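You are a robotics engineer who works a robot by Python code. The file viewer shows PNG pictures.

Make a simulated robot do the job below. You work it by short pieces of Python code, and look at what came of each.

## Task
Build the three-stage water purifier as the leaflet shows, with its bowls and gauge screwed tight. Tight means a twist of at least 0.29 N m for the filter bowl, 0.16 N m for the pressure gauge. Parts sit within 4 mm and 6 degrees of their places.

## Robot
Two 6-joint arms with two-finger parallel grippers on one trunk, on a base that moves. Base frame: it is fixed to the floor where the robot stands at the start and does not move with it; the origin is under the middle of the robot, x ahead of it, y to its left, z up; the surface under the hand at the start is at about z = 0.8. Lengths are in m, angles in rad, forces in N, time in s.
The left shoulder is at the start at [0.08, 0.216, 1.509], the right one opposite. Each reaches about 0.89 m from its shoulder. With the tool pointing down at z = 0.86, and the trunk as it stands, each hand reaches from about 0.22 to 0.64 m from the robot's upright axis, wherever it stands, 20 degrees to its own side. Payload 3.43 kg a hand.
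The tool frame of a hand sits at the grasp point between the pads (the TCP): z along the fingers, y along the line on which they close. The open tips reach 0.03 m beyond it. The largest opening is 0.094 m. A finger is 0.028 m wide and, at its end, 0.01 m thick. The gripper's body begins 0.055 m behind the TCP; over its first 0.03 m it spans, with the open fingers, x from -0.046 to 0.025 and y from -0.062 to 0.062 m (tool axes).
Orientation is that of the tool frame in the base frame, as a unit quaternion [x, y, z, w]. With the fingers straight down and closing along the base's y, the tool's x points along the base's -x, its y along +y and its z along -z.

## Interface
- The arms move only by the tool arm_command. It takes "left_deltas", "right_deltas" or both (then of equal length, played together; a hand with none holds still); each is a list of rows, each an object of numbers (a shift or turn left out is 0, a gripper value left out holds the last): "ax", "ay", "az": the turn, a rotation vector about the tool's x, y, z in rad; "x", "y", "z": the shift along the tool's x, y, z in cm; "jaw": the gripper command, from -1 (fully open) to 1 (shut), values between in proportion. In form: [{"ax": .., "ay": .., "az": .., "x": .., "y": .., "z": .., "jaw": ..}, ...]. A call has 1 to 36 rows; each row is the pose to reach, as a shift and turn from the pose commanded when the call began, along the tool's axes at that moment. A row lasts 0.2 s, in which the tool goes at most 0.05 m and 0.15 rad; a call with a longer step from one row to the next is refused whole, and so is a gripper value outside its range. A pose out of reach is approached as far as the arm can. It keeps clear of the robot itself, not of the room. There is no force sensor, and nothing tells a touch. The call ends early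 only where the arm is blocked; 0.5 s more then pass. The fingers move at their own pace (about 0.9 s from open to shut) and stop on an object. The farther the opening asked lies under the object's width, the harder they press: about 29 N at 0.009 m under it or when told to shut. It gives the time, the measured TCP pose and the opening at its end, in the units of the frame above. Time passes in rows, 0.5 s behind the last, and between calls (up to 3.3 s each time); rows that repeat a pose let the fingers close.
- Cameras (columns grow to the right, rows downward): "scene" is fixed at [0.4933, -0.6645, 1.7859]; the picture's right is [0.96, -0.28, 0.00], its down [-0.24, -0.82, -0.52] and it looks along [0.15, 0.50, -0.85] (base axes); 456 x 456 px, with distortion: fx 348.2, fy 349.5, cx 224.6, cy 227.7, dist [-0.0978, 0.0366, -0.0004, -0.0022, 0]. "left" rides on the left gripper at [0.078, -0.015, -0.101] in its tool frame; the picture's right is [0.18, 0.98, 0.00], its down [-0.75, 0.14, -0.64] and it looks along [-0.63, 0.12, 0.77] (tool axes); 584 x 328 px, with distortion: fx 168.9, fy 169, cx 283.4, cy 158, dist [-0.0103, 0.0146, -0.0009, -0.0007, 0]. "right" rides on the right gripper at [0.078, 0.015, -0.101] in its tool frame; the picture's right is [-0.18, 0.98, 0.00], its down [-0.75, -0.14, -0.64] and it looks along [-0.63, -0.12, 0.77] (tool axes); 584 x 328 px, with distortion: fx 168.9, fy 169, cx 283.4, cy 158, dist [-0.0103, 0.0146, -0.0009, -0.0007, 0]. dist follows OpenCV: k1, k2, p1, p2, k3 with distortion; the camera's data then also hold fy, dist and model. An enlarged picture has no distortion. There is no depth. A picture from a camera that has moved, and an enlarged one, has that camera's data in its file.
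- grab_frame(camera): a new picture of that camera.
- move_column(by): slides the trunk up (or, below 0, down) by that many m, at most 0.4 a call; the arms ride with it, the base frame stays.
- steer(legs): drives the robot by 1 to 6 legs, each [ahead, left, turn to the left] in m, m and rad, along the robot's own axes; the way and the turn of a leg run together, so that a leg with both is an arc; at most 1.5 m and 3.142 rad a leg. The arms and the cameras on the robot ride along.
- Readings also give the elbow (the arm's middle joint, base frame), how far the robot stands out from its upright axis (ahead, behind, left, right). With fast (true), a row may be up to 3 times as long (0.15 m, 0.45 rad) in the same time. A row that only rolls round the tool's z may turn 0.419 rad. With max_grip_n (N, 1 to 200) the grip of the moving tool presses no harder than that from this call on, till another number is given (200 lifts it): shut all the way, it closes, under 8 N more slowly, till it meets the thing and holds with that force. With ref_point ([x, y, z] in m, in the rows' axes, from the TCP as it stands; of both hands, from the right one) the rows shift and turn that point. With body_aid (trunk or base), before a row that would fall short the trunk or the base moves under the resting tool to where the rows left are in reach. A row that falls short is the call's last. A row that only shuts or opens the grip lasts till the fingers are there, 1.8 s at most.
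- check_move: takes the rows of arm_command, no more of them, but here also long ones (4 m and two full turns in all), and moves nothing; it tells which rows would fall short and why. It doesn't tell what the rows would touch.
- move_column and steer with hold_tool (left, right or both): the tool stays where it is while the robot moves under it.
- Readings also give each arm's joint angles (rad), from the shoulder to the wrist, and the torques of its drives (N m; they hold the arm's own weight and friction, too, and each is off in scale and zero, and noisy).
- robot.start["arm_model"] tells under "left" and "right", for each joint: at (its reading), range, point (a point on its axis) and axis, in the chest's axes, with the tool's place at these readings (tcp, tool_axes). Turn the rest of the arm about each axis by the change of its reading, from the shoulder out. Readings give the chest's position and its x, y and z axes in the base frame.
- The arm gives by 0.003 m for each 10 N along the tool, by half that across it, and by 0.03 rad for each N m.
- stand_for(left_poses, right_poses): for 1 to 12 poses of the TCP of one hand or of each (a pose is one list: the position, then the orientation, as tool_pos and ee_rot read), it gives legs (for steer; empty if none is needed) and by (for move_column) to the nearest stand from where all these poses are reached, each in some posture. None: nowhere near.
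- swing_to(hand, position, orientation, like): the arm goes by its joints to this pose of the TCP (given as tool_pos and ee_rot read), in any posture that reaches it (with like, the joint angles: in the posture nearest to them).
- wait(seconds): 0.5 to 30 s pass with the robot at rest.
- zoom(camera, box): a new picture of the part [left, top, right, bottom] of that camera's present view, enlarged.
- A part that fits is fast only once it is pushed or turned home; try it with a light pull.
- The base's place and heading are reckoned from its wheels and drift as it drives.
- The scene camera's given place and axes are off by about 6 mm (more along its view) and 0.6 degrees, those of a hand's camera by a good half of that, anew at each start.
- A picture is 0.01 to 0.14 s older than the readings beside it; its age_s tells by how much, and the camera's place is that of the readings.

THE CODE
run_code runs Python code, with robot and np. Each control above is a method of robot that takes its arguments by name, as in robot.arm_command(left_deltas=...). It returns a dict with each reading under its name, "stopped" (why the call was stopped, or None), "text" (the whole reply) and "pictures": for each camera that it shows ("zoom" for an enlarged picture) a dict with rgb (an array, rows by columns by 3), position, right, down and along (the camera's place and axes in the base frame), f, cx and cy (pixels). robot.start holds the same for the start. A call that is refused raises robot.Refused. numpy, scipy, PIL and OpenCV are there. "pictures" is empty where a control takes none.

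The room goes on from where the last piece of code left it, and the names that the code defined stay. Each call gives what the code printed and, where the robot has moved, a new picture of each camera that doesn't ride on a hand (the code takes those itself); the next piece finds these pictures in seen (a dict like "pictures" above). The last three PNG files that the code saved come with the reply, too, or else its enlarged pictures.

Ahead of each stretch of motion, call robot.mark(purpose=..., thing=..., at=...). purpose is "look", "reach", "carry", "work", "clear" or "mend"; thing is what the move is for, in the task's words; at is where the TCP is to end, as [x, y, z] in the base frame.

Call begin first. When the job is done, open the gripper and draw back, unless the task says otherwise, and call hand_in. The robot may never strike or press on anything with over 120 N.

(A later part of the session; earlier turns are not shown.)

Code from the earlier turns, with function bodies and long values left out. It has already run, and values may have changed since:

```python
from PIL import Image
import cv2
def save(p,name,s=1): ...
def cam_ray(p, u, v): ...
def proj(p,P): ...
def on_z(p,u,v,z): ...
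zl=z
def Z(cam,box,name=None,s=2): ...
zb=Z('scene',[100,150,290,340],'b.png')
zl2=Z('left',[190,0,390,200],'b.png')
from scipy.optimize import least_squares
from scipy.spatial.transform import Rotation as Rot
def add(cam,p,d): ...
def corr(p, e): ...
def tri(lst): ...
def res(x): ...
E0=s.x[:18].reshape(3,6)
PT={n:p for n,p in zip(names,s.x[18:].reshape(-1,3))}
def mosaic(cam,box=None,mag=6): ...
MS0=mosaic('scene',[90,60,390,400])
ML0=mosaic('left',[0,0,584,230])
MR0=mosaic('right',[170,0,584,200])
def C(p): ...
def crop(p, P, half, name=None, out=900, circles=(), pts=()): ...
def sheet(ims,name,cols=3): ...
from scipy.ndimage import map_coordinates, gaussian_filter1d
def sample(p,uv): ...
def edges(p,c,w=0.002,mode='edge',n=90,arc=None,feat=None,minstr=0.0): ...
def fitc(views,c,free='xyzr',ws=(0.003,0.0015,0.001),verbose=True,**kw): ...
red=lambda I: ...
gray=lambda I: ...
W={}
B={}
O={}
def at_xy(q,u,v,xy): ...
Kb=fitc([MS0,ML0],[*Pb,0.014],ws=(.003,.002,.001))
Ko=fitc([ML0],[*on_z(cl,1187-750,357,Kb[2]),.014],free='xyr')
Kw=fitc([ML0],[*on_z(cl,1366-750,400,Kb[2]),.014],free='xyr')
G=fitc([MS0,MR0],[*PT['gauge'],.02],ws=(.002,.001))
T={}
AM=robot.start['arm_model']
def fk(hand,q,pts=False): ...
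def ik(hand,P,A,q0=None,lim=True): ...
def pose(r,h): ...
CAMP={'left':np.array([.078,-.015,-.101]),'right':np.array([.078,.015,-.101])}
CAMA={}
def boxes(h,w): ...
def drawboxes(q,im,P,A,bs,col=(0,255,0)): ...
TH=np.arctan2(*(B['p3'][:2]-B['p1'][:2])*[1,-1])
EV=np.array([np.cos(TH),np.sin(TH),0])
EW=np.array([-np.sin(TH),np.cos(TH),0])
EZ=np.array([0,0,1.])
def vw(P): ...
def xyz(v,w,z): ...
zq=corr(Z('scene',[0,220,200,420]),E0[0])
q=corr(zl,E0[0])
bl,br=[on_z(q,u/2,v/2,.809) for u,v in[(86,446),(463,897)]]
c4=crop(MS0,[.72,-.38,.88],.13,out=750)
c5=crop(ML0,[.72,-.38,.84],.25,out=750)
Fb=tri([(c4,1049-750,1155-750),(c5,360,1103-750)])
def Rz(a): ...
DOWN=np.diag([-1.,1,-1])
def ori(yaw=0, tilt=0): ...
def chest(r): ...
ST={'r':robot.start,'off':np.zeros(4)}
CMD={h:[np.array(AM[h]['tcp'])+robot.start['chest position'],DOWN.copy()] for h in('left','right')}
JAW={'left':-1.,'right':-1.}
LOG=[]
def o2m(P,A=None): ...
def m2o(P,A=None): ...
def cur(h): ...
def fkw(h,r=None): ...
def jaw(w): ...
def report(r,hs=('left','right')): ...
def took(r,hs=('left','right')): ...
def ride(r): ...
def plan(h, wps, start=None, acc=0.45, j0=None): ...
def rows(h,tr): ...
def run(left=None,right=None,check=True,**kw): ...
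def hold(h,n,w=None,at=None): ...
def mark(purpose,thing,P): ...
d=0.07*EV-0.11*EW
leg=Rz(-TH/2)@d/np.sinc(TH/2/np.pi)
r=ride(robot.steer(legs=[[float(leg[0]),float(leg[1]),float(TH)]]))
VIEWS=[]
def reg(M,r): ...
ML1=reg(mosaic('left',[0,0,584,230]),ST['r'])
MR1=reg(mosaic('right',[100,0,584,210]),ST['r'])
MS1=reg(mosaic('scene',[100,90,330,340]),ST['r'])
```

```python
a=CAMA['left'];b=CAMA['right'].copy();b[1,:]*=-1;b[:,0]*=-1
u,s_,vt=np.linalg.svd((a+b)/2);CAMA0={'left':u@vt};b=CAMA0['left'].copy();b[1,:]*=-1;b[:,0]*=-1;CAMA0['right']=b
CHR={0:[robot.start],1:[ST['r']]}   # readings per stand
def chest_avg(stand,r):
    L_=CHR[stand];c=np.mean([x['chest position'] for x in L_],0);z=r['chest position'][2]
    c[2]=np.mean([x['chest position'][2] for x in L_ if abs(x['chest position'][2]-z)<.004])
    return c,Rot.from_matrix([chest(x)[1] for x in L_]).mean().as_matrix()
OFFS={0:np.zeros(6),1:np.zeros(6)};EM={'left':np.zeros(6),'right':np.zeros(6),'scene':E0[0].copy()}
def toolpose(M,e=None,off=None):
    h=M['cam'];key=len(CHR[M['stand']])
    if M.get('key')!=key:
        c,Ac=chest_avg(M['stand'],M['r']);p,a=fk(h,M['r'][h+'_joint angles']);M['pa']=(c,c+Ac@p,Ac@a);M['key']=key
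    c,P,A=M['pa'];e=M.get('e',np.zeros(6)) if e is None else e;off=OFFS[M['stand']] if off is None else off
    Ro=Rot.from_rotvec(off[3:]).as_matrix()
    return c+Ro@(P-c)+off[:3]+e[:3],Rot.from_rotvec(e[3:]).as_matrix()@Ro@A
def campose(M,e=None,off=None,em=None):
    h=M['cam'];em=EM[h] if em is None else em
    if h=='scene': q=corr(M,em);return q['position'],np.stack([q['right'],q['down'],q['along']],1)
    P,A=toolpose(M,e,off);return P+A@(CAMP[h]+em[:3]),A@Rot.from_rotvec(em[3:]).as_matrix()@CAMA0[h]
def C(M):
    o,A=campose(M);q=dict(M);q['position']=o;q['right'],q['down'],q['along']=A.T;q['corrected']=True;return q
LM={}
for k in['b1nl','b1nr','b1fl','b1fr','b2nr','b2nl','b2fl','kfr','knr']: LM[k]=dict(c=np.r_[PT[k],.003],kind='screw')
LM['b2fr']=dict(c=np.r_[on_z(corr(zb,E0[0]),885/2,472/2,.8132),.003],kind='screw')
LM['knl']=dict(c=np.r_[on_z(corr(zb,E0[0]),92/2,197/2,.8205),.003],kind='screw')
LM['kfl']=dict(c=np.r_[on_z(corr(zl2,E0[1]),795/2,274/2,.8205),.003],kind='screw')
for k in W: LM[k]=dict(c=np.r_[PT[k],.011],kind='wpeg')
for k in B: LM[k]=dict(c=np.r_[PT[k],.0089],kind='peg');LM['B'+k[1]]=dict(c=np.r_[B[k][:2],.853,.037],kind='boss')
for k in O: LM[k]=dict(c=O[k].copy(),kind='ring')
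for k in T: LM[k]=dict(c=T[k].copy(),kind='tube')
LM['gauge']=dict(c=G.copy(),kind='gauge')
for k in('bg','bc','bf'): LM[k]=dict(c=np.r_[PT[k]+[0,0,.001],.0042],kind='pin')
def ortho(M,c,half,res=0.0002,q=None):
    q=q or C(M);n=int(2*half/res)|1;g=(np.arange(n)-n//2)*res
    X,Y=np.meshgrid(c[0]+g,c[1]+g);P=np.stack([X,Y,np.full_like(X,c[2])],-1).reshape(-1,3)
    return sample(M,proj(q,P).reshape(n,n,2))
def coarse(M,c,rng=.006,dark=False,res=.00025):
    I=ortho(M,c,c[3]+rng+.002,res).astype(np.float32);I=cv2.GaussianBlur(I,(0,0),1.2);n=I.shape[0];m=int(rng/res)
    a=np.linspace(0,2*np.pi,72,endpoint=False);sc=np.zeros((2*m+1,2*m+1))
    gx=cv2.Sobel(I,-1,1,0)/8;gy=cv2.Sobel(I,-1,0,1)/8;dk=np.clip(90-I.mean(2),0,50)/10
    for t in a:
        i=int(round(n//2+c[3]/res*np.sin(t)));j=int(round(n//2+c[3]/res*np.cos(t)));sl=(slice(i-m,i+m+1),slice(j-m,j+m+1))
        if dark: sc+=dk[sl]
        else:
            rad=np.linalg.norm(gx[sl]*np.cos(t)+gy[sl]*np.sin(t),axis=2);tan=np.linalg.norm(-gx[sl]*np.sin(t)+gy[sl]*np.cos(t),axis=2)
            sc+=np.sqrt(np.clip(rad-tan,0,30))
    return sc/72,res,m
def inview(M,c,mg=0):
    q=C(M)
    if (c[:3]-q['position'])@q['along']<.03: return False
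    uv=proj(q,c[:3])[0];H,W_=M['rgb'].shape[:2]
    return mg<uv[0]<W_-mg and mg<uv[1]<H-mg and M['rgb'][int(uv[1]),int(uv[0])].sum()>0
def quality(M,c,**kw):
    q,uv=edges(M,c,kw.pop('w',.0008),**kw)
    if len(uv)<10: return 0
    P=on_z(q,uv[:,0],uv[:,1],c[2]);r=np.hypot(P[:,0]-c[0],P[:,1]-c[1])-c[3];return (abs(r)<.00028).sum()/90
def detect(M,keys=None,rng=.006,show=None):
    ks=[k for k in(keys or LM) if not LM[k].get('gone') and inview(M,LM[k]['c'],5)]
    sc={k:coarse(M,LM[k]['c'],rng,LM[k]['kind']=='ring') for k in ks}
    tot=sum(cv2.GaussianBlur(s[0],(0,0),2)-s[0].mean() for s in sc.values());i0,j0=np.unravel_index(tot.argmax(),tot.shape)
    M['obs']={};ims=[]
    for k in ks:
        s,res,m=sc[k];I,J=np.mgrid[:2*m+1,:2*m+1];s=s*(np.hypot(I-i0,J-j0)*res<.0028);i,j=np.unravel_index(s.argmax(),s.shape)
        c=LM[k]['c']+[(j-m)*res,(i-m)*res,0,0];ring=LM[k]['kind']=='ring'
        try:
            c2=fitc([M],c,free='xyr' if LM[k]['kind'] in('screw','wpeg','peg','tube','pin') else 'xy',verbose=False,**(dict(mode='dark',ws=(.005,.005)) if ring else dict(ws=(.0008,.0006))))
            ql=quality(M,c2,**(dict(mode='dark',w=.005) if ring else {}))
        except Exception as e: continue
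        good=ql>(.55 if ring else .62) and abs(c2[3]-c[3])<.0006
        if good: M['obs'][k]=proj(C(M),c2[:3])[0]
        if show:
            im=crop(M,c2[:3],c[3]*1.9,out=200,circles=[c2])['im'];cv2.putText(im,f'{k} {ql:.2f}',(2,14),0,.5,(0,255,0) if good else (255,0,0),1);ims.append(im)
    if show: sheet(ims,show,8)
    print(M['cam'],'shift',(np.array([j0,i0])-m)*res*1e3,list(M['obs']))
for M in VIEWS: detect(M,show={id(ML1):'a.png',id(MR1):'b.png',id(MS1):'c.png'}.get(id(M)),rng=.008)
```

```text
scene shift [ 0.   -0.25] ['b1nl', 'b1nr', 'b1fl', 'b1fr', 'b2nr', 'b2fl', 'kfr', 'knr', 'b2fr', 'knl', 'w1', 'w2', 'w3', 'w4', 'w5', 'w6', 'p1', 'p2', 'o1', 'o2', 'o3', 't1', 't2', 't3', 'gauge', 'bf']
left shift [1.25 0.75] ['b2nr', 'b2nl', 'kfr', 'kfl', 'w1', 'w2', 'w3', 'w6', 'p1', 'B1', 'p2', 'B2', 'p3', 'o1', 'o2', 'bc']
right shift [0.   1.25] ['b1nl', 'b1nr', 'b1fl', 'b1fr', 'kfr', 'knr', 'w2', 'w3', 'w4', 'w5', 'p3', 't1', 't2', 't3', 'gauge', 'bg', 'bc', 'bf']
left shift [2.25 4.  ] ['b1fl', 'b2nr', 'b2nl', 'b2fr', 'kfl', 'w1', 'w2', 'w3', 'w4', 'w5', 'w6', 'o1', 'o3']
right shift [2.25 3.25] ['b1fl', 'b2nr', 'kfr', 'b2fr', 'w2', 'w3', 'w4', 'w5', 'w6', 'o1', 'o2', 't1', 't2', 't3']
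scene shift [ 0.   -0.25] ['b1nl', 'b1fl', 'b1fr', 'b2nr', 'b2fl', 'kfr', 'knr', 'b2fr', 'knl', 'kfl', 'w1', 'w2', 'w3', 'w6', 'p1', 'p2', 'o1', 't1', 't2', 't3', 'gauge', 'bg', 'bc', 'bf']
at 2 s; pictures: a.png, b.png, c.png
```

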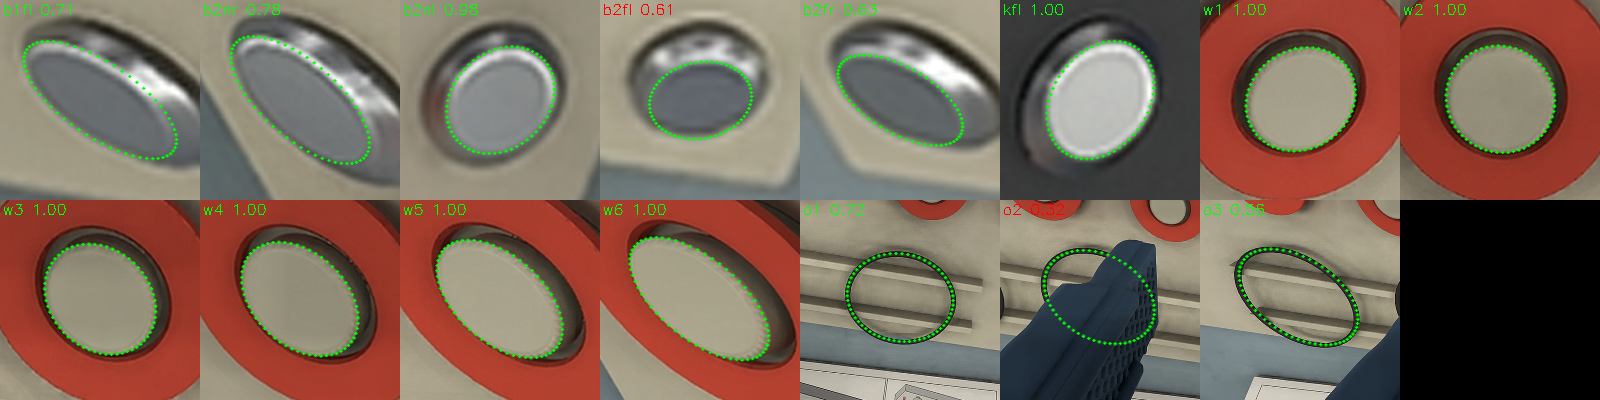

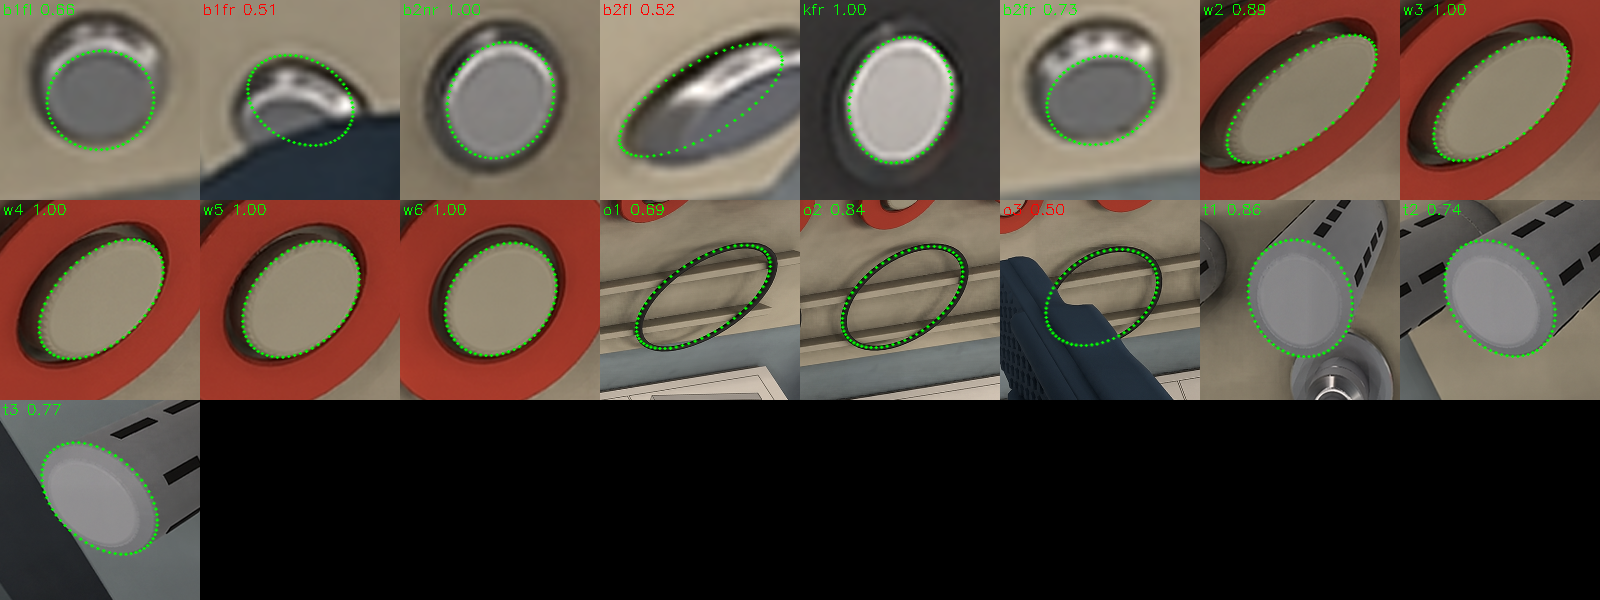

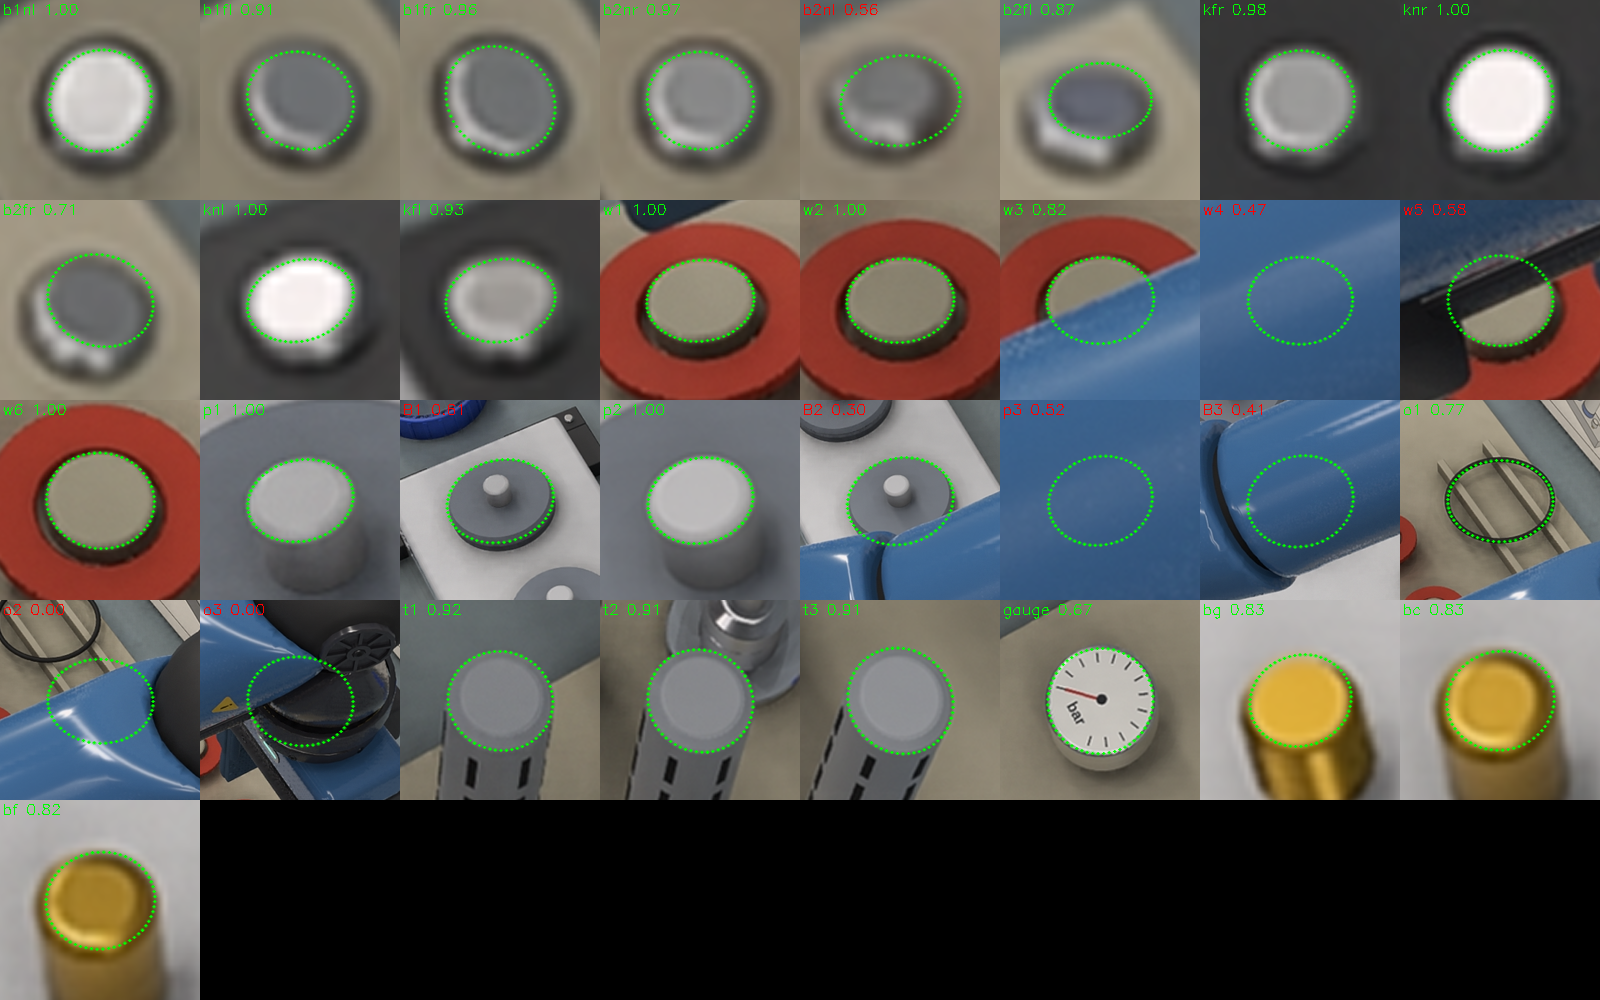

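```python
from scipy.sparse import lil_matrix
def ring_pts(M,c,w=.007,n=120,thr=None):
    q=C(M);a=np.linspace(0,2*np.pi,n,endpoint=False);s=np.linspace(-w,w,141);rr=c[3]+s
    P=np.stack([c[0]+np.outer(np.cos(a),rr),c[1]+np.outer(np.sin(a),rr),np.full((n,141),c[2])],-1)
    uv=proj(q,P.reshape(-1,3)).reshape(n,141,2);I=gaussian_filter1d(sample(M,uv).max(2),1.,axis=1);out=[]
    for i in range(n):
        g=I[i]
        if g.min()<=1: continue
        k=30+gaussian_filter1d(g,8)[30:111].argmin();lo=np.median(g[k-6:k+7])
        if lo>80: continue
        pr=[]
        for sg in(-1,1):
            j=k
            while 0<j<140 and g[j]<lo+28: j+=sg
            if not 6<j<134: break
            j2=j+sg*np.arange(-4,6);gr=sg*np.gradient(g)[j2];jj=(j2*gr.clip(0)**3).sum()/max((gr.clip(0)**3).sum(),1e-9)
            pr.append([np.interp(jj,np.arange(141),uv[i,:,0]),np.interp(jj,np.arange(141),uv[i,:,1])])
        if len(pr)==2: out+=pr
    return q,np.array(out)
def fit_ring(Ms,c,free='xy',rho=.0018,tilt=(0,0),verbose=True,its=2,w=.007):
    x=np.r_[c[:4],rho,tilt];idx=['xyzrpab'.index(k) for k in free];ang=np.linspace(0,2*np.pi,1440,endpoint=False)
    for it in range(its):
        ee=[]
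        for M in Ms:
            q,uv=ring_pts(M,x[:4],w)
            if len(uv)>6: d=cam_ray(q,uv[:,0],uv[:,1]);ee.append((q['position'],d/np.linalg.norm(d,axis=1)[:,None]))
        def f(y):
            z=x.copy();z[idx]=y;r=[];Rr=Rot.from_rotvec([z[5],z[6],0]).as_matrix()
            for o,d in ee:
                o_=(o-z[:3])@Rr;d_=d@Rr;t=-o_[2]/d_[:,2]
                for _ in range(12):
                    X=o_+d_*t[:,None];Cc=X*[1,1,0];Cc*=z[3]/np.linalg.norm(Cc,axis=1)[:,None];t=((Cc-o_)*d_).sum(1)
                r.append((np.linalg.norm(o_+d_*t[:,None]-Cc,axis=1)-z[4])*1e3)
            return np.concatenate(r)
        s=least_squares(f,x[idx],loss='cauchy',f_scale=.15,x_scale=[1e-3]*len(idx));x[idx]=s.x
    if verbose: print('ring',x.round(5),len(s.fun),np.median(abs(s.fun)).round(3))
    return x,(abs(s.fun)<.3).sum()/240
SIG=dict(screw=.45,wpeg=.25,peg=.35,boss=.4,ring=.2,tube=.5,gauge=.5,pin=.5)
GROUPS=[['b1nl','b1nr','b1fl','b1fr','b2nr','b2nl','b2fl','b2fr'],['kfr','knr','knl','kfl'],['w1','w2','w3','w4','w5','w6'],['p1','p2','p3'],['B1','B2','B3'],['t1','t2','t3'],['o1','o2','o3']]
EXTRA=[]   # extra residual functions of the mount errors
def bundle(verbose=True):
    Vs=[M for M in VIEWS if M.get('obs')];Hs=[M for M in Vs if M['cam']!='scene'];ks=list(LM);sts=sorted(OFFS)
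    x0=np.r_[EM['scene'],EM['left'],EM['right'],np.concatenate([OFFS[s] for s in sts]),np.concatenate([M.get('e',np.zeros(6)) for M in Hs]),np.concatenate([LM[k]['c'][:3] for k in ks])]
    n1=18+6*len(sts);n2=n1+6*len(Hs);P00=x0[n2:].copy()
    for M in Vs:
        M['ki']=[ks.index(k) for k in M['obs']];uv=np.array(list(M['obs'].values()));M['nrm']=np.c_[(uv[:,0]-M['cx'])/M['f'],(uv[:,1]-M['cy'])/M['f'],np.ones(len(uv))];M['sg']=np.array([SIG[LM[k]['kind']] for k in M['obs']])*1e-3*(1.5 if M['cam']=='scene' else 1)
    def f(x,split=False):
        em=dict(scene=x[:6],left=x[6:12],right=x[12:18]);off=dict(zip(sts,x[18:n1].reshape(-1,6)));es=x[n1:n2].reshape(-1,6);P=x[n2:].reshape(-1,3);r=[];i=0
        for M in Vs:
            if M['cam']=='scene': o,A=campose(M,em=em['scene'])
            else: o,A=campose(M,es[i],off[M['stand']],em[M['cam']]);i+=1
            X=(P[M['ki']]-o)@A;d=(X-M['nrm']*X[:,2:])[:,:2]/M['sg'][:,None]
            r.append((np.sign(d)*np.sqrt(2*(np.sqrt(1+d*d)-1))).ravel())
        if split: return r
        r+=[x[:6]/[.004,.004,.006,.007,.007,.007],x[6:18]/np.tile([.002]*3+[.004]*3,2),(es/([.0004]*3+[.0012]*3)).ravel(),(x[n2:]-P00)/.02]
        for s in sts: r.append(off[s]/([.001,.001,.001,.001,.001,.001] if s==0 else [.008,.008,.001,.001,.001,.015]))
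        for g in GROUPS: zz=np.array([P[ks.index(k),2] for k in g]);r.append((zz-zz.mean())/.0002)
        for i in'123': r.append((P[ks.index('p'+i),:2]-P[ks.index('B'+i),:2])/.0001)
        for fn in EXTRA: r.append(fn(em))
        return np.concatenate(r)
    s=least_squares(f,x0,x_scale=1e-3,max_nfev=25);x=s.x
    EM.update(scene=x[:6],left=x[6:12],right=x[12:18]);OFFS.update(zip(sts,x[18:n1].reshape(-1,6)))
    for M,e in zip(Hs,x[n1:n2].reshape(-1,6)): M['e']=e
    for k,p in zip(ks,x[n2:].reshape(-1,3)): LM[k]['c'][:3]=p
    sd=np.sqrt(np.diag(np.linalg.inv(s.jac.T@s.jac)))
    if verbose:
        for i,k in enumerate(('scene','left','right')): print(k,(EM[k]*1e3).round(1),'+-',(sd[6*i:6*i+6]*1e3).round(1))
        for s_ in sts: print('stand',s_,(OFFS[s_]*1e3).round(1))
        print('rms',[round(float(np.sqrt(np.mean(r**2))),2) for r in f(x,True)]);print((x[n1:n2].reshape(-1,6)[-6:]*1e3).round(1))
    setoff()
def setoff():
    s=ST['stand'];c,_=chest_avg(s,ST['r']);o=OFFS[s];ST['off']=np.r_[c+o[:3]-Rz(o[5])@c,o[5]]
bundle()
for k in O: x,_=fit_ring([MS0,ML0,MR0,ML1,MR1],LM[k]['c'],'xyzrp')
for k in LM: print(k,vw(LM[k]['c']),end=' | ')
```

```text
scene [5.3 2.9 1.6 5.  5.2 2.2] +- [2.4 2.3 3.8 2.  2.2 2.5]
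left [ 1.  -0.4  0.3 -0.8  0.5 -0.8] +- [1.4 1.6 1.4 1.8 2.4 2.5]
right [ 0.   1.  -0.9  2.2  1.8  2.3] +- [1.4 1.5 1.4 1.6 2.2 2.5]
stand 0 [-0.2  0.1 -0.3 -0.2  0.2 -0. ]
stand 1 [-1.7  0.1  0.5  0.1 -0.  -3.9]
rms [0.23, 0.26, 0.12, 0.17, 0.26, 0.25]
[[-0.1 -0.  -0.1  0.1 -0.  -0.2]
 [ 0.1  0.1  0.  -0.3 -0.1 -0.2]
 [ 0.1  0.   0.1 -0.   0.   0.3]
 [-0.1 -0.   0.   0.   0.3 -0. ]]
ring [0.7217 0.109  0.8258 0.0395 0.0019 0.     0.    ] 1190 0.081
ring [ 0.7381 -0.0126  0.8258  0.0395  0.0019  0.      0.    ] 1044 0.079
ring [ 0.7715 -0.1198  0.826   0.0396  0.0019  0.      0.    ] 742 0.057
b1nl [ 0.3947 -0.4707  0.8141] | b1nr [ 0.3949 -0.653   0.8141] | b1fl [ 0.6861 -0.4705  0.8141] | b1fr [ 0.6861 -0.6526  0.8141] | b2nr [ 0.6027 -0.4052  0.8141] | b2nl [0.602  0.0737 0.8141] | b2fl [0.765  0.0734 0.8141] | kfr [ 0.5462 -0.4043  0.8209] | knr [ 0.3858 -0.4044  0.8209] | b2fr [ 0.7656 -0.4052  0.8141] | knl [0.3854 0.072  0.8209] | kfl [0.5456 0.0726 0.8209] | w1 [0.6338 0.0322 0.8307] | w2 [ 0.6339 -0.0469  0.8307] | w3 [ 0.634  -0.126   0.8307] | w4 [ 0.6341 -0.2052  0.8307] | w5 [ 0.6342 -0.2844  0.8307] | w6 [ 0.6343 -0.3636  0.8308] | p1 [ 0.4657 -0.0025  0.8716] | B1 [ 0.4657 -0.0025  0.8516] | p2 [ 0.4658 -0.1113  0.8716] | B2 [ 0.4658 -0.1112  0.8516] | p3 [ 0.4659 -0.2201  0.8716] | B3 [ 0.4659 -0.2201  0.8516] | o1 [ 0.7279 -0.0563  0.8245] | o2 [ 0.7167 -0.1784  0.8245] | o3 [ 0.7253 -0.2903  0.8245] | t1 [ 0.5451 -0.5021  0.9462] | t2 [ 0.5452 -0.5614  0.9462] | t3 [ 0.5453 -0.6208  0.9462] | gauge [ 0.4358 -0.5122  0.8464] | bg [ 0.4286 -0.309   0.855 ] | bc [ 0.4666 -0.3684  0.8585] | bf [ 0.5056 -0.3144  0.8599] |
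at 2 s; pictures: none, as the robot has not moved
```

```python
def toolcam(M,em=None):
    h=M['cam'];em=EM[h] if em is None else em;A=Rot.from_rotvec(em[3:]).as_matrix()@CAMA0[h]
    q=dict(M);q['position']=CAMP[h]+em[:3];q['right'],q['down'],q['along']=A.T;return q
def planeview(M,y,gain=2.2,res=.00008,x=(-.022,.022),z=(-.025,.04)):
    q=toolcam(M);X,Zz=np.meshgrid(np.arange(x[0],x[1],res),np.arange(z[0],z[1],res))
    I=sample(M,proj(q,np.stack([X,np.full_like(X,y),Zz],-1).reshape(-1,3)).reshape(*X.shape,2))
    im=(255*np.clip(I/255*gain,0,1)**.8).astype(np.uint8)
    for xx in(-.014,0,.014): j=int((xx-x[0])/res);im[::6,j]=(255,0,0)
    for zz in(0,.03): i=int((zz-z[0])/res);im[i,::6]=(255,0,0)
    return im
sheet([planeview(M,y,res=.0001) for M in(ML1,MR1) for y in(-.047,.047)],'a.png',4)
o=[]
for M in(ML1,MR1):
    P,A=toolpose(M)
    for y in(-.05,.05):
        q=crop(M,P+A@[0,y,.015],.03,out=600);q['im']=(255*np.clip(q['im']/255*2,0,1)**.8).astype(np.uint8);drawboxes(q,q['im'],P,A,[b for b in boxes(M['cam'],.094)[:6:3]]);o.append(q)
sheet(o,'b.png',2)
```

```text
at 2 s; pictures: a.png, b.png
```

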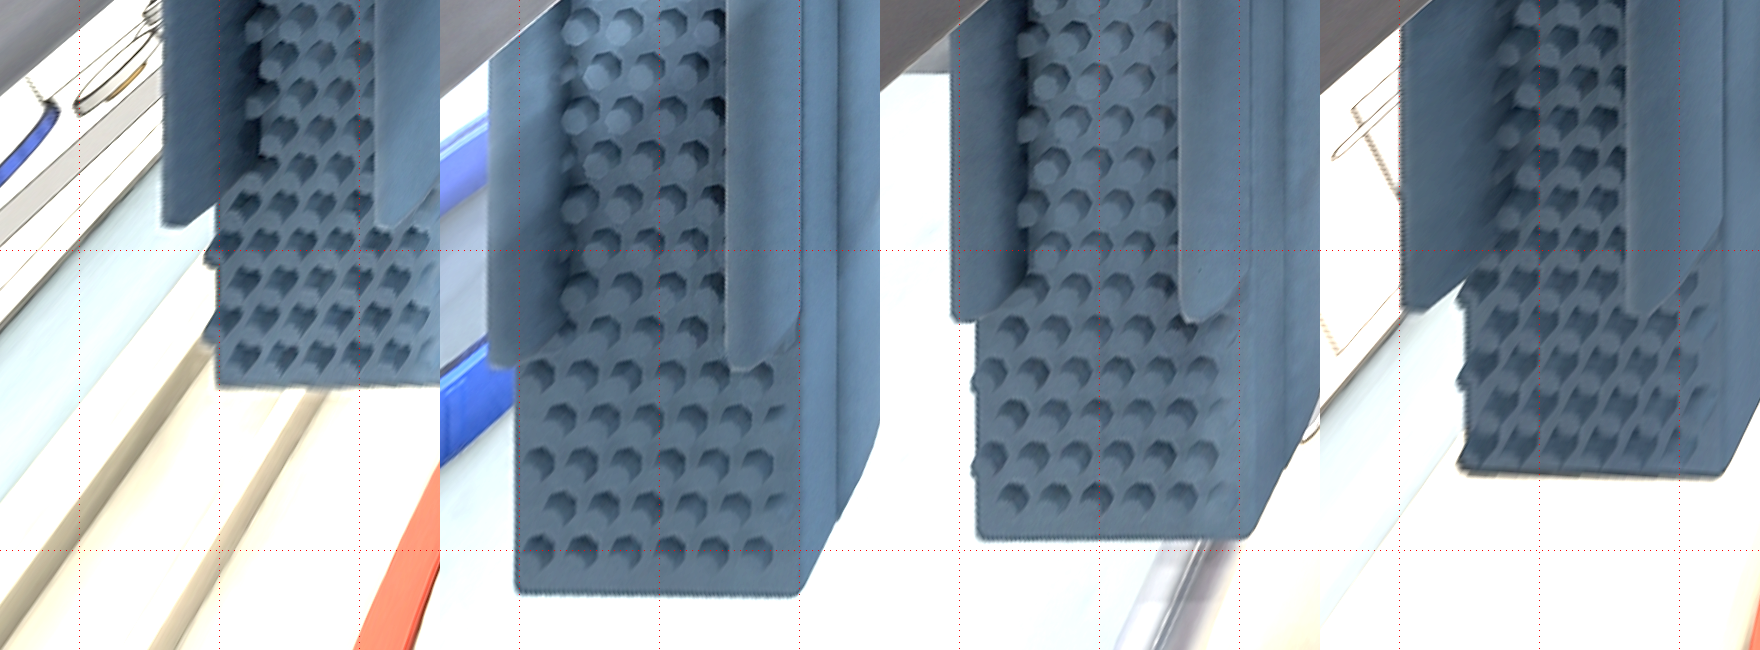

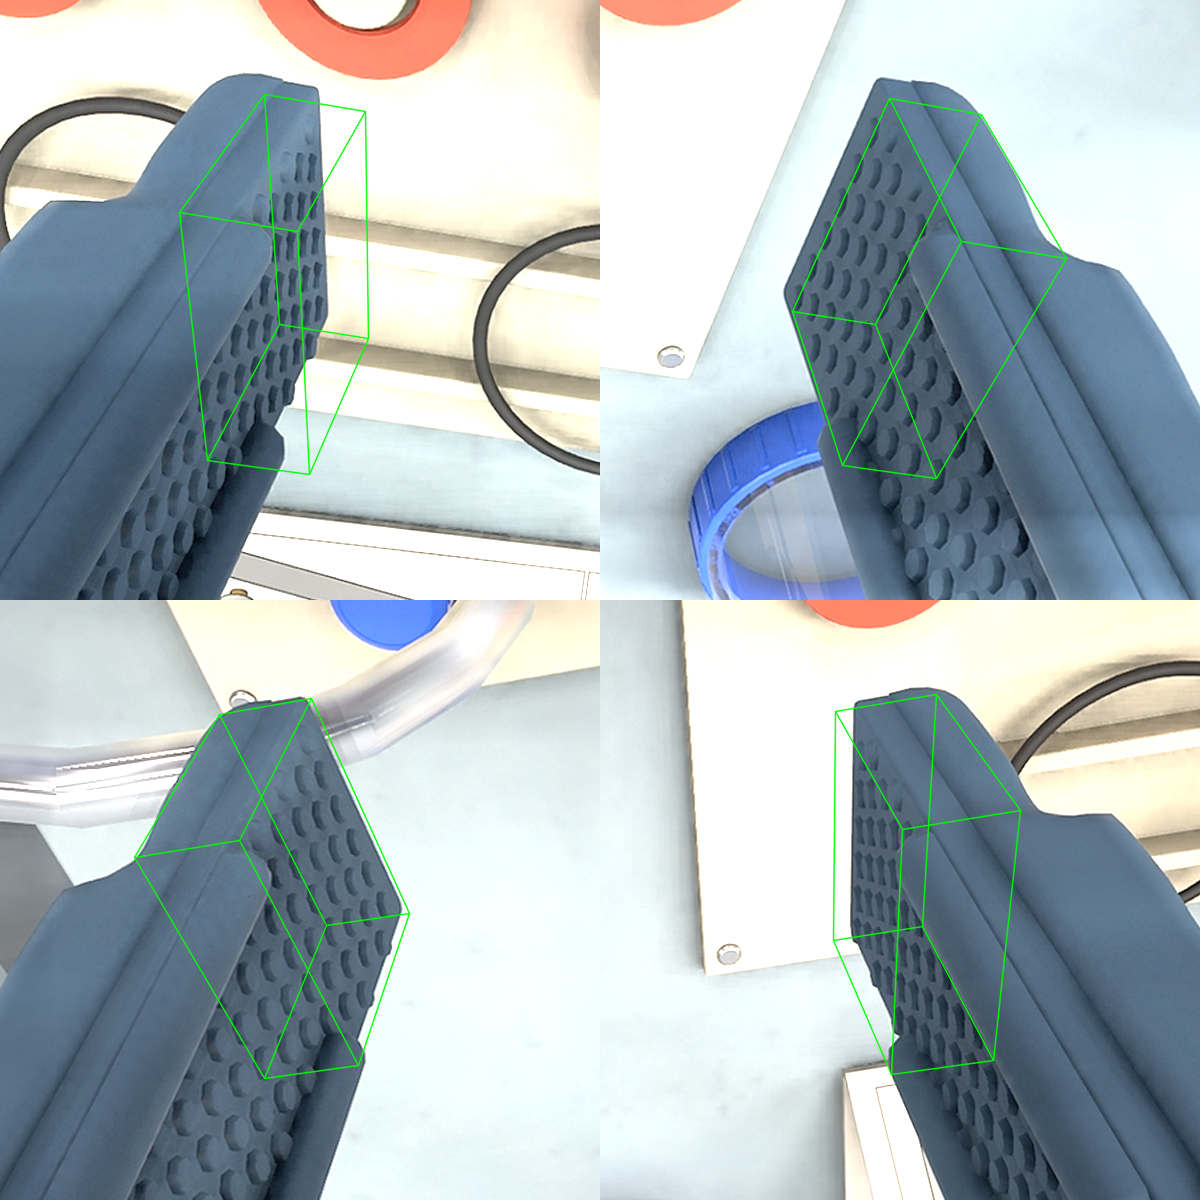

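```python
def tray(M,X):
    q=toolcam(M);uv=proj(q,np.array(X))[0];return np.array([(uv[0]-M['cx'])/M['f'],(uv[1]-M['cy'])/M['f'],1])
q=o[0];FC={'left':{(-1,-1):tray(ML1,[-.0004,-.047,.0135]),(-1,1):np.array([(319-q['cx'])/q['f'],(85-q['cy'])/q['f'],1]),(1,-1):tray(ML1,[-.0144,.047,.0345]),(1,1):tray(ML1,[.0142,.047,.0347])},
 'right':{(-1,-1):tray(MR1,[-.0123,-.047,.0289]),(-1,1):tray(MR1,[.0150,-.047,.0291]),(1,-1):tray(MR1,[-.0076,.047,.0222]),(1,1):tray(MR1,[.0184,.047,.0227])}}
def finger_res(em,show=False):
    def rr(yp,xh,zt):
        r=[]
        for h in FC:
            A=Rot.from_rotvec(em[h][3:]).as_matrix()@CAMA0[h];o_=CAMP[h]+em[h][:3]
            for (sy,sx),n in FC[h].items():
                X=(np.array([sx*xh,sy*yp,zt])-o_)@A;r+=list((X-n*X[2])[:2]/.0002)
        return np.r_[r,(yp-.048)/.0015,(xh-.014)/.0004,(zt-.03)/.0004]
    x0=np.array([.048,.014,.03]);r0=rr(*x0);J=np.stack([(rr(*(x0+d))-r0)/1e-4 for d in np.eye(3)*1e-4],1);dx=-np.linalg.lstsq(J,r0,rcond=None)[0]
    if show: print('pad y, half width, tip z',x0+dx,(r0+J@dx).round(1))
    return r0+J@dx
EXTRA[:]=[finger_res]
def ring_obs(M,ks=('o1','o2','o3')):
    for k in ks:
        if LM[k].get('gone') or not inview(M,LM[k]['c']): continue
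        try: x,ql=fit_ring([M],LM[k]['c'],'xy',rho=.0019,verbose=False)
        except Exception: ql=0
        M['obs'].pop(k,None)
        if ql>.45: M['obs'][k]=proj(C(M),x[:3])[0]
for M in VIEWS: ring_obs(M)
bundle();finger_res(EM,True)
for k in LM: print(k,vw(LM[k]['c']),end=' | ')
```

```text
scene [ 5.5  3.6 -4.8  6.6  6.8  4.1] +- [2.1 2.  1.9 1.7 1.9 1.7]
left [-0.8  2.9 -0.7 -1.5  1.2  2.1] +- [0.7 0.3 1.1 1.5 2.2 1.3]
right [-0.2  0.5 -1.9  1.6  1.3  4.6] +- [0.7 0.3 1.1 1.2 2.  1.2]
stand 0 [-0.4  0.2 -0.3 -0.1  0.3  0.1]
stand 1 [-0.5  0.1  0.5 -0.1  0.  -3.9]
rms [0.24, 0.24, 0.16, 0.19, 0.25, 0.25]
[[-0.1 -0.1 -0.  -0.2  0.2 -0.2]
 [ 0.1  0.1 -0.  -0.1 -0.3 -0.2]
 [ 0.  -0.   0.1 -0.1 -0.1  0.4]
 [-0.   0.   0.  -0.   0.5 -0.3]]
pad y, half width, tip z [0.0486 0.014  0.0301] [ 0.6 -0.5 -0.2 -0.3 -0.1  0.5 -0.1  0.5  0.4  0.3 -0.6 -0.1 -0.2 -0.4  0.2  0.2  0.4 -0.   0.2]
b1nl [ 0.3952 -0.471   0.8121] | b1nr [ 0.395  -0.6547  0.8121] | b1fl [ 0.689  -0.4715  0.8121] | b1fr [ 0.6885 -0.655   0.8121] | b2nr [ 0.605  -0.4054  0.8121] | b2nl [0.6057 0.0777 0.8121] | b2fl [0.7702 0.0773 0.8121] | kfr [ 0.548  -0.4044  0.8189] | knr [ 0.3864 -0.4042  0.8189] | b2fr [ 0.7693 -0.4058  0.8121] | knl [0.3872 0.0764 0.8189] | kfl [0.5488 0.0768 0.8189] | w1 [0.6376 0.0357 0.8289] | w2 [ 0.6375 -0.0441  0.8289] | w3 [ 0.6374 -0.1239  0.8289] | w4 [ 0.6373 -0.2038  0.8288] | w5 [ 0.6372 -0.2837  0.8288] | w6 [ 0.6371 -0.3636  0.8289] | p1 [0.4679 0.0011 0.87  ] | B1 [0.4679 0.0011 0.8499] | p2 [ 0.4678 -0.1087  0.87  ] | B2 [ 0.4678 -0.1087  0.8499] | p3 [ 0.4676 -0.2185  0.87  ] | B3 [ 0.4676 -0.2185  0.8499] | o1 [ 0.732  -0.0535  0.8239] | o2 [ 0.7203 -0.1766  0.8238] | o3 [ 0.7284 -0.2896  0.824 ] | t1 [ 0.5467 -0.5031  0.9452] | t2 [ 0.5466 -0.5629  0.9452] | t3 [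 0.5465 -0.6228  0.9452] | gauge [ 0.4365 -0.513   0.8447] | bg [ 0.4298 -0.3081  0.8532] | bc [ 0.4679 -0.3681  0.8569] | bf [ 0.5073 -0.3137  0.8583] |
at 2 s; pictures: none, as the robot has not moved
```

```python
DISTS=[('p1','p3',.22),('w1','w6',.4),('t1','t3',.12)]
import inspect
_b=bundle
def bundle(verbose=True):
    Vs=[M for M in VIEWS if M.get('obs')];Hs=[M for M in Vs if M['cam']!='scene'];ks=list(LM);sts=sorted(OFFS)
    x0=np.r_[EM['scene'],EM['left'],EM['right'],np.concatenate([OFFS[s] for s in sts]),np.concatenate([M.get('e',np.zeros(6)) for M in Hs]),np.concatenate([LM[k]['c'][:3] for k in ks])]
    n1=18+6*len(sts);n2=n1+6*len(Hs);P00=x0[n2:].copy()
    for M in Vs:
        M['ki']=[ks.index(k) for k in M['obs']];uv=np.array(list(M['obs'].values()));M['nrm']=np.c_[(uv[:,0]-M['cx'])/M['f'],(uv[:,1]-M['cy'])/M['f'],np.ones(len(uv))];M['sg']=np.array([SIG[LM[k]['kind']] for k in M['obs']])*1e-3*(1 if M['cam']=='scene' else .6)
    def f(x,split=False):
        em=dict(scene=x[:6],left=x[6:12],right=x[12:18]);off=dict(zip(sts,x[18:n1].reshape(-1,6)));es=x[n1:n2].reshape(-1,6);P=x[n2:].reshape(-1,3);r=[];i=0
        for M in Vs:
            if M['cam']=='scene': o,A=campose(M,em=em['scene'])
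            else: o,A=campose(M,es[i],off[M['stand']],em[M['cam']]);i+=1
            X=(P[M['ki']]-o)@A;d=(X-M['nrm']*X[:,2:])[:,:2]/M['sg'][:,None]
            r.append((np.sign(d)*np.sqrt(2*(np.sqrt(1+d*d)-1))).ravel())
        if split: return r
        r+=[x[:6]/[.004,.004,.006,.007,.007,.007],x[6:18]/np.tile([.002]*3+[.004]*3,2),(es/([.0005]*3+[.0015]*3)).ravel(),(x[n2:]-P00)/.02]
        for s in sts: r.append(off[s]/([.001,.001,.001,.001,.001,.001] if s==0 else [.008,.008,.001,.001,.001,.015]))
        for g in GROUPS: zz=np.array([P[ks.index(k),2] for k in g]);r.append((zz-zz.mean())/.0001)
        for i in'123': r.append((P[ks.index('p'+i),:2]-P[ks.index('B'+i),:2])/.0001)
        r.append([(np.linalg.norm(P[ks.index(a)]-P[ks.index(b)])-d)/.0004 for a,b,d in DISTS])
        for fn in EXTRA: r.append(fn(em))
        return np.concatenate(r)
    s=least_squares(f,x0,x_scale=1e-3,max_nfev=15,ftol=1e-5);x=s.x
    EM.update(scene=x[:6],left=x[6:12],right=x[12:18]);OFFS.update(zip(sts,x[18:n1].reshape(-1,6)))
    for M,e in zip(Hs,x[n1:n2].reshape(-1,6)): M['e']=e
    for k,p in zip(ks,x[n2:].reshape(-1,3)): LM[k]['c'][:3]=p
    sd=np.sqrt(np.diag(np.linalg.inv(s.jac.T@s.jac)))
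    if verbose:
        for i,k in enumerate(('scene','left','right')): print(k,(EM[k]*1e3).round(1),'+-',(sd[6*i:6*i+6]*1e3).round(1))
        for s_ in sts: print('stand',s_,(OFFS[s_]*1e3).round(1))
        print('rms',[round(float(np.sqrt(np.mean(r**2))),2) for r in f(x,True)]);print((x[n1:n2].reshape(-1,6)[-4:]*1e3).round(1))
    setoff()
bundle()
for k in O: x,_=fit_ring([MS0,ML0,MR0,ML1,MR1],LM[k]['c'],'xyzrp');LM[k]['c'][3]=x[3]
for k,vs in(('B1',[MS0,ML0]),('B3',[MS1,ML0,MR0])): fitc(vs,LM[k]['c']+[0,0,.001,.0003],ws=(.002,.001,.0007))
CART={}
for k,c,vs in(('black',Kb,[MS0,ML0,ML1]),('orange',Ko,[ML0,ML1]),('white',Kw,[ML0,ML1])):
    c=np.r_[c[:3]+[.002,.006,-.002],.0132];CART[k]=fitc(vs,c,ws=(.005,.003,.002,.001));fitc(vs,[*CART[k][:3],.0285],ws=(.002,.001))
sheet([crop(M,LM[k]['c'][:3],.055,out=560,circles=[[*LM[k]['c'][:2],z,.0374] for z in(.851,.839)]) for M,k in((MS0,'B1'),(MR0,'B3'),(ML0,'B3'))]+[crop(ML1,CART[k][:3],.08,out=560,circles=[CART[k]]) for k in CART],'a.png')
```

```text
scene [ 6.8  4.  -4.9  6.9  6.1  4.4] +- [1.8 1.7 1.6 1.3 1.6 1.6]
left [-1.1  2.9 -0.3 -1.8  1.7  2. ] +- [0.6 0.3 1.  1.4 1.9 1.3]
right [-0.5  0.4 -1.5  1.7  1.8  4.6] +- [0.6 0.3 1.  1.2 1.8 1.3]
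stand 0 [-0.4  0.4 -0.4  0.   0.3  0.1]
stand 1 [-0.1  0.3  0.5 -0.   0.1 -3.8]
rms [0.34, 0.38, 0.24, 0.29, 0.36, 0.38]
[[-0.1  0.1 -0.  -0.4  0.3 -0.1]
 [ 0.   0.  -0.1 -0.2 -0.6 -0.3]
 [-0.   0.1  0.1 -0.   0.   0.5]
 [ 0.  -0.1  0.  -0.2  0.9 -0.6]]
ring [0.726  0.1129 0.823  0.0399 0.0019 0.     0.    ] 1190 0.068
ring [ 0.7423 -0.0099  0.8229  0.0399  0.0019  0.      0.    ] 1046 0.064
ring [ 0.7757 -0.1183  0.823   0.0399  0.0019  0.      0.    ] 740 0.055
[0.456  0.1065 0.8516 0.037 ] [(88, 0.16), (70, 0.07)]
[ 0.5048 -0.1077  0.8515  0.0373] [(85, 0.29), (83, 0.17), (70, 0.3)]
[0.6882 0.5318 0.9249 0.0134] [(90, 0.12), (76, 0.26), (74, 0.28)]
[0.6883 0.532  0.9247 0.029 ] [(89, 0.13), (71, 0.17), (69, 0.26)]
[0.5347 0.3496 0.9249 0.0136] [(90, 0.07), (90, 0.06)]
[0.5346 0.3494 0.925  0.0289] [(90, 0.13), (90, 0.1)]
[0.5397 0.4739 0.925  0.0135] [(74, 0.08), (78, 0.06)]
[0.5397 0.4739 0.925  0.0289] [(68, 0.04), (71, 0.04)]
at 2 s; pictures: a.png
```

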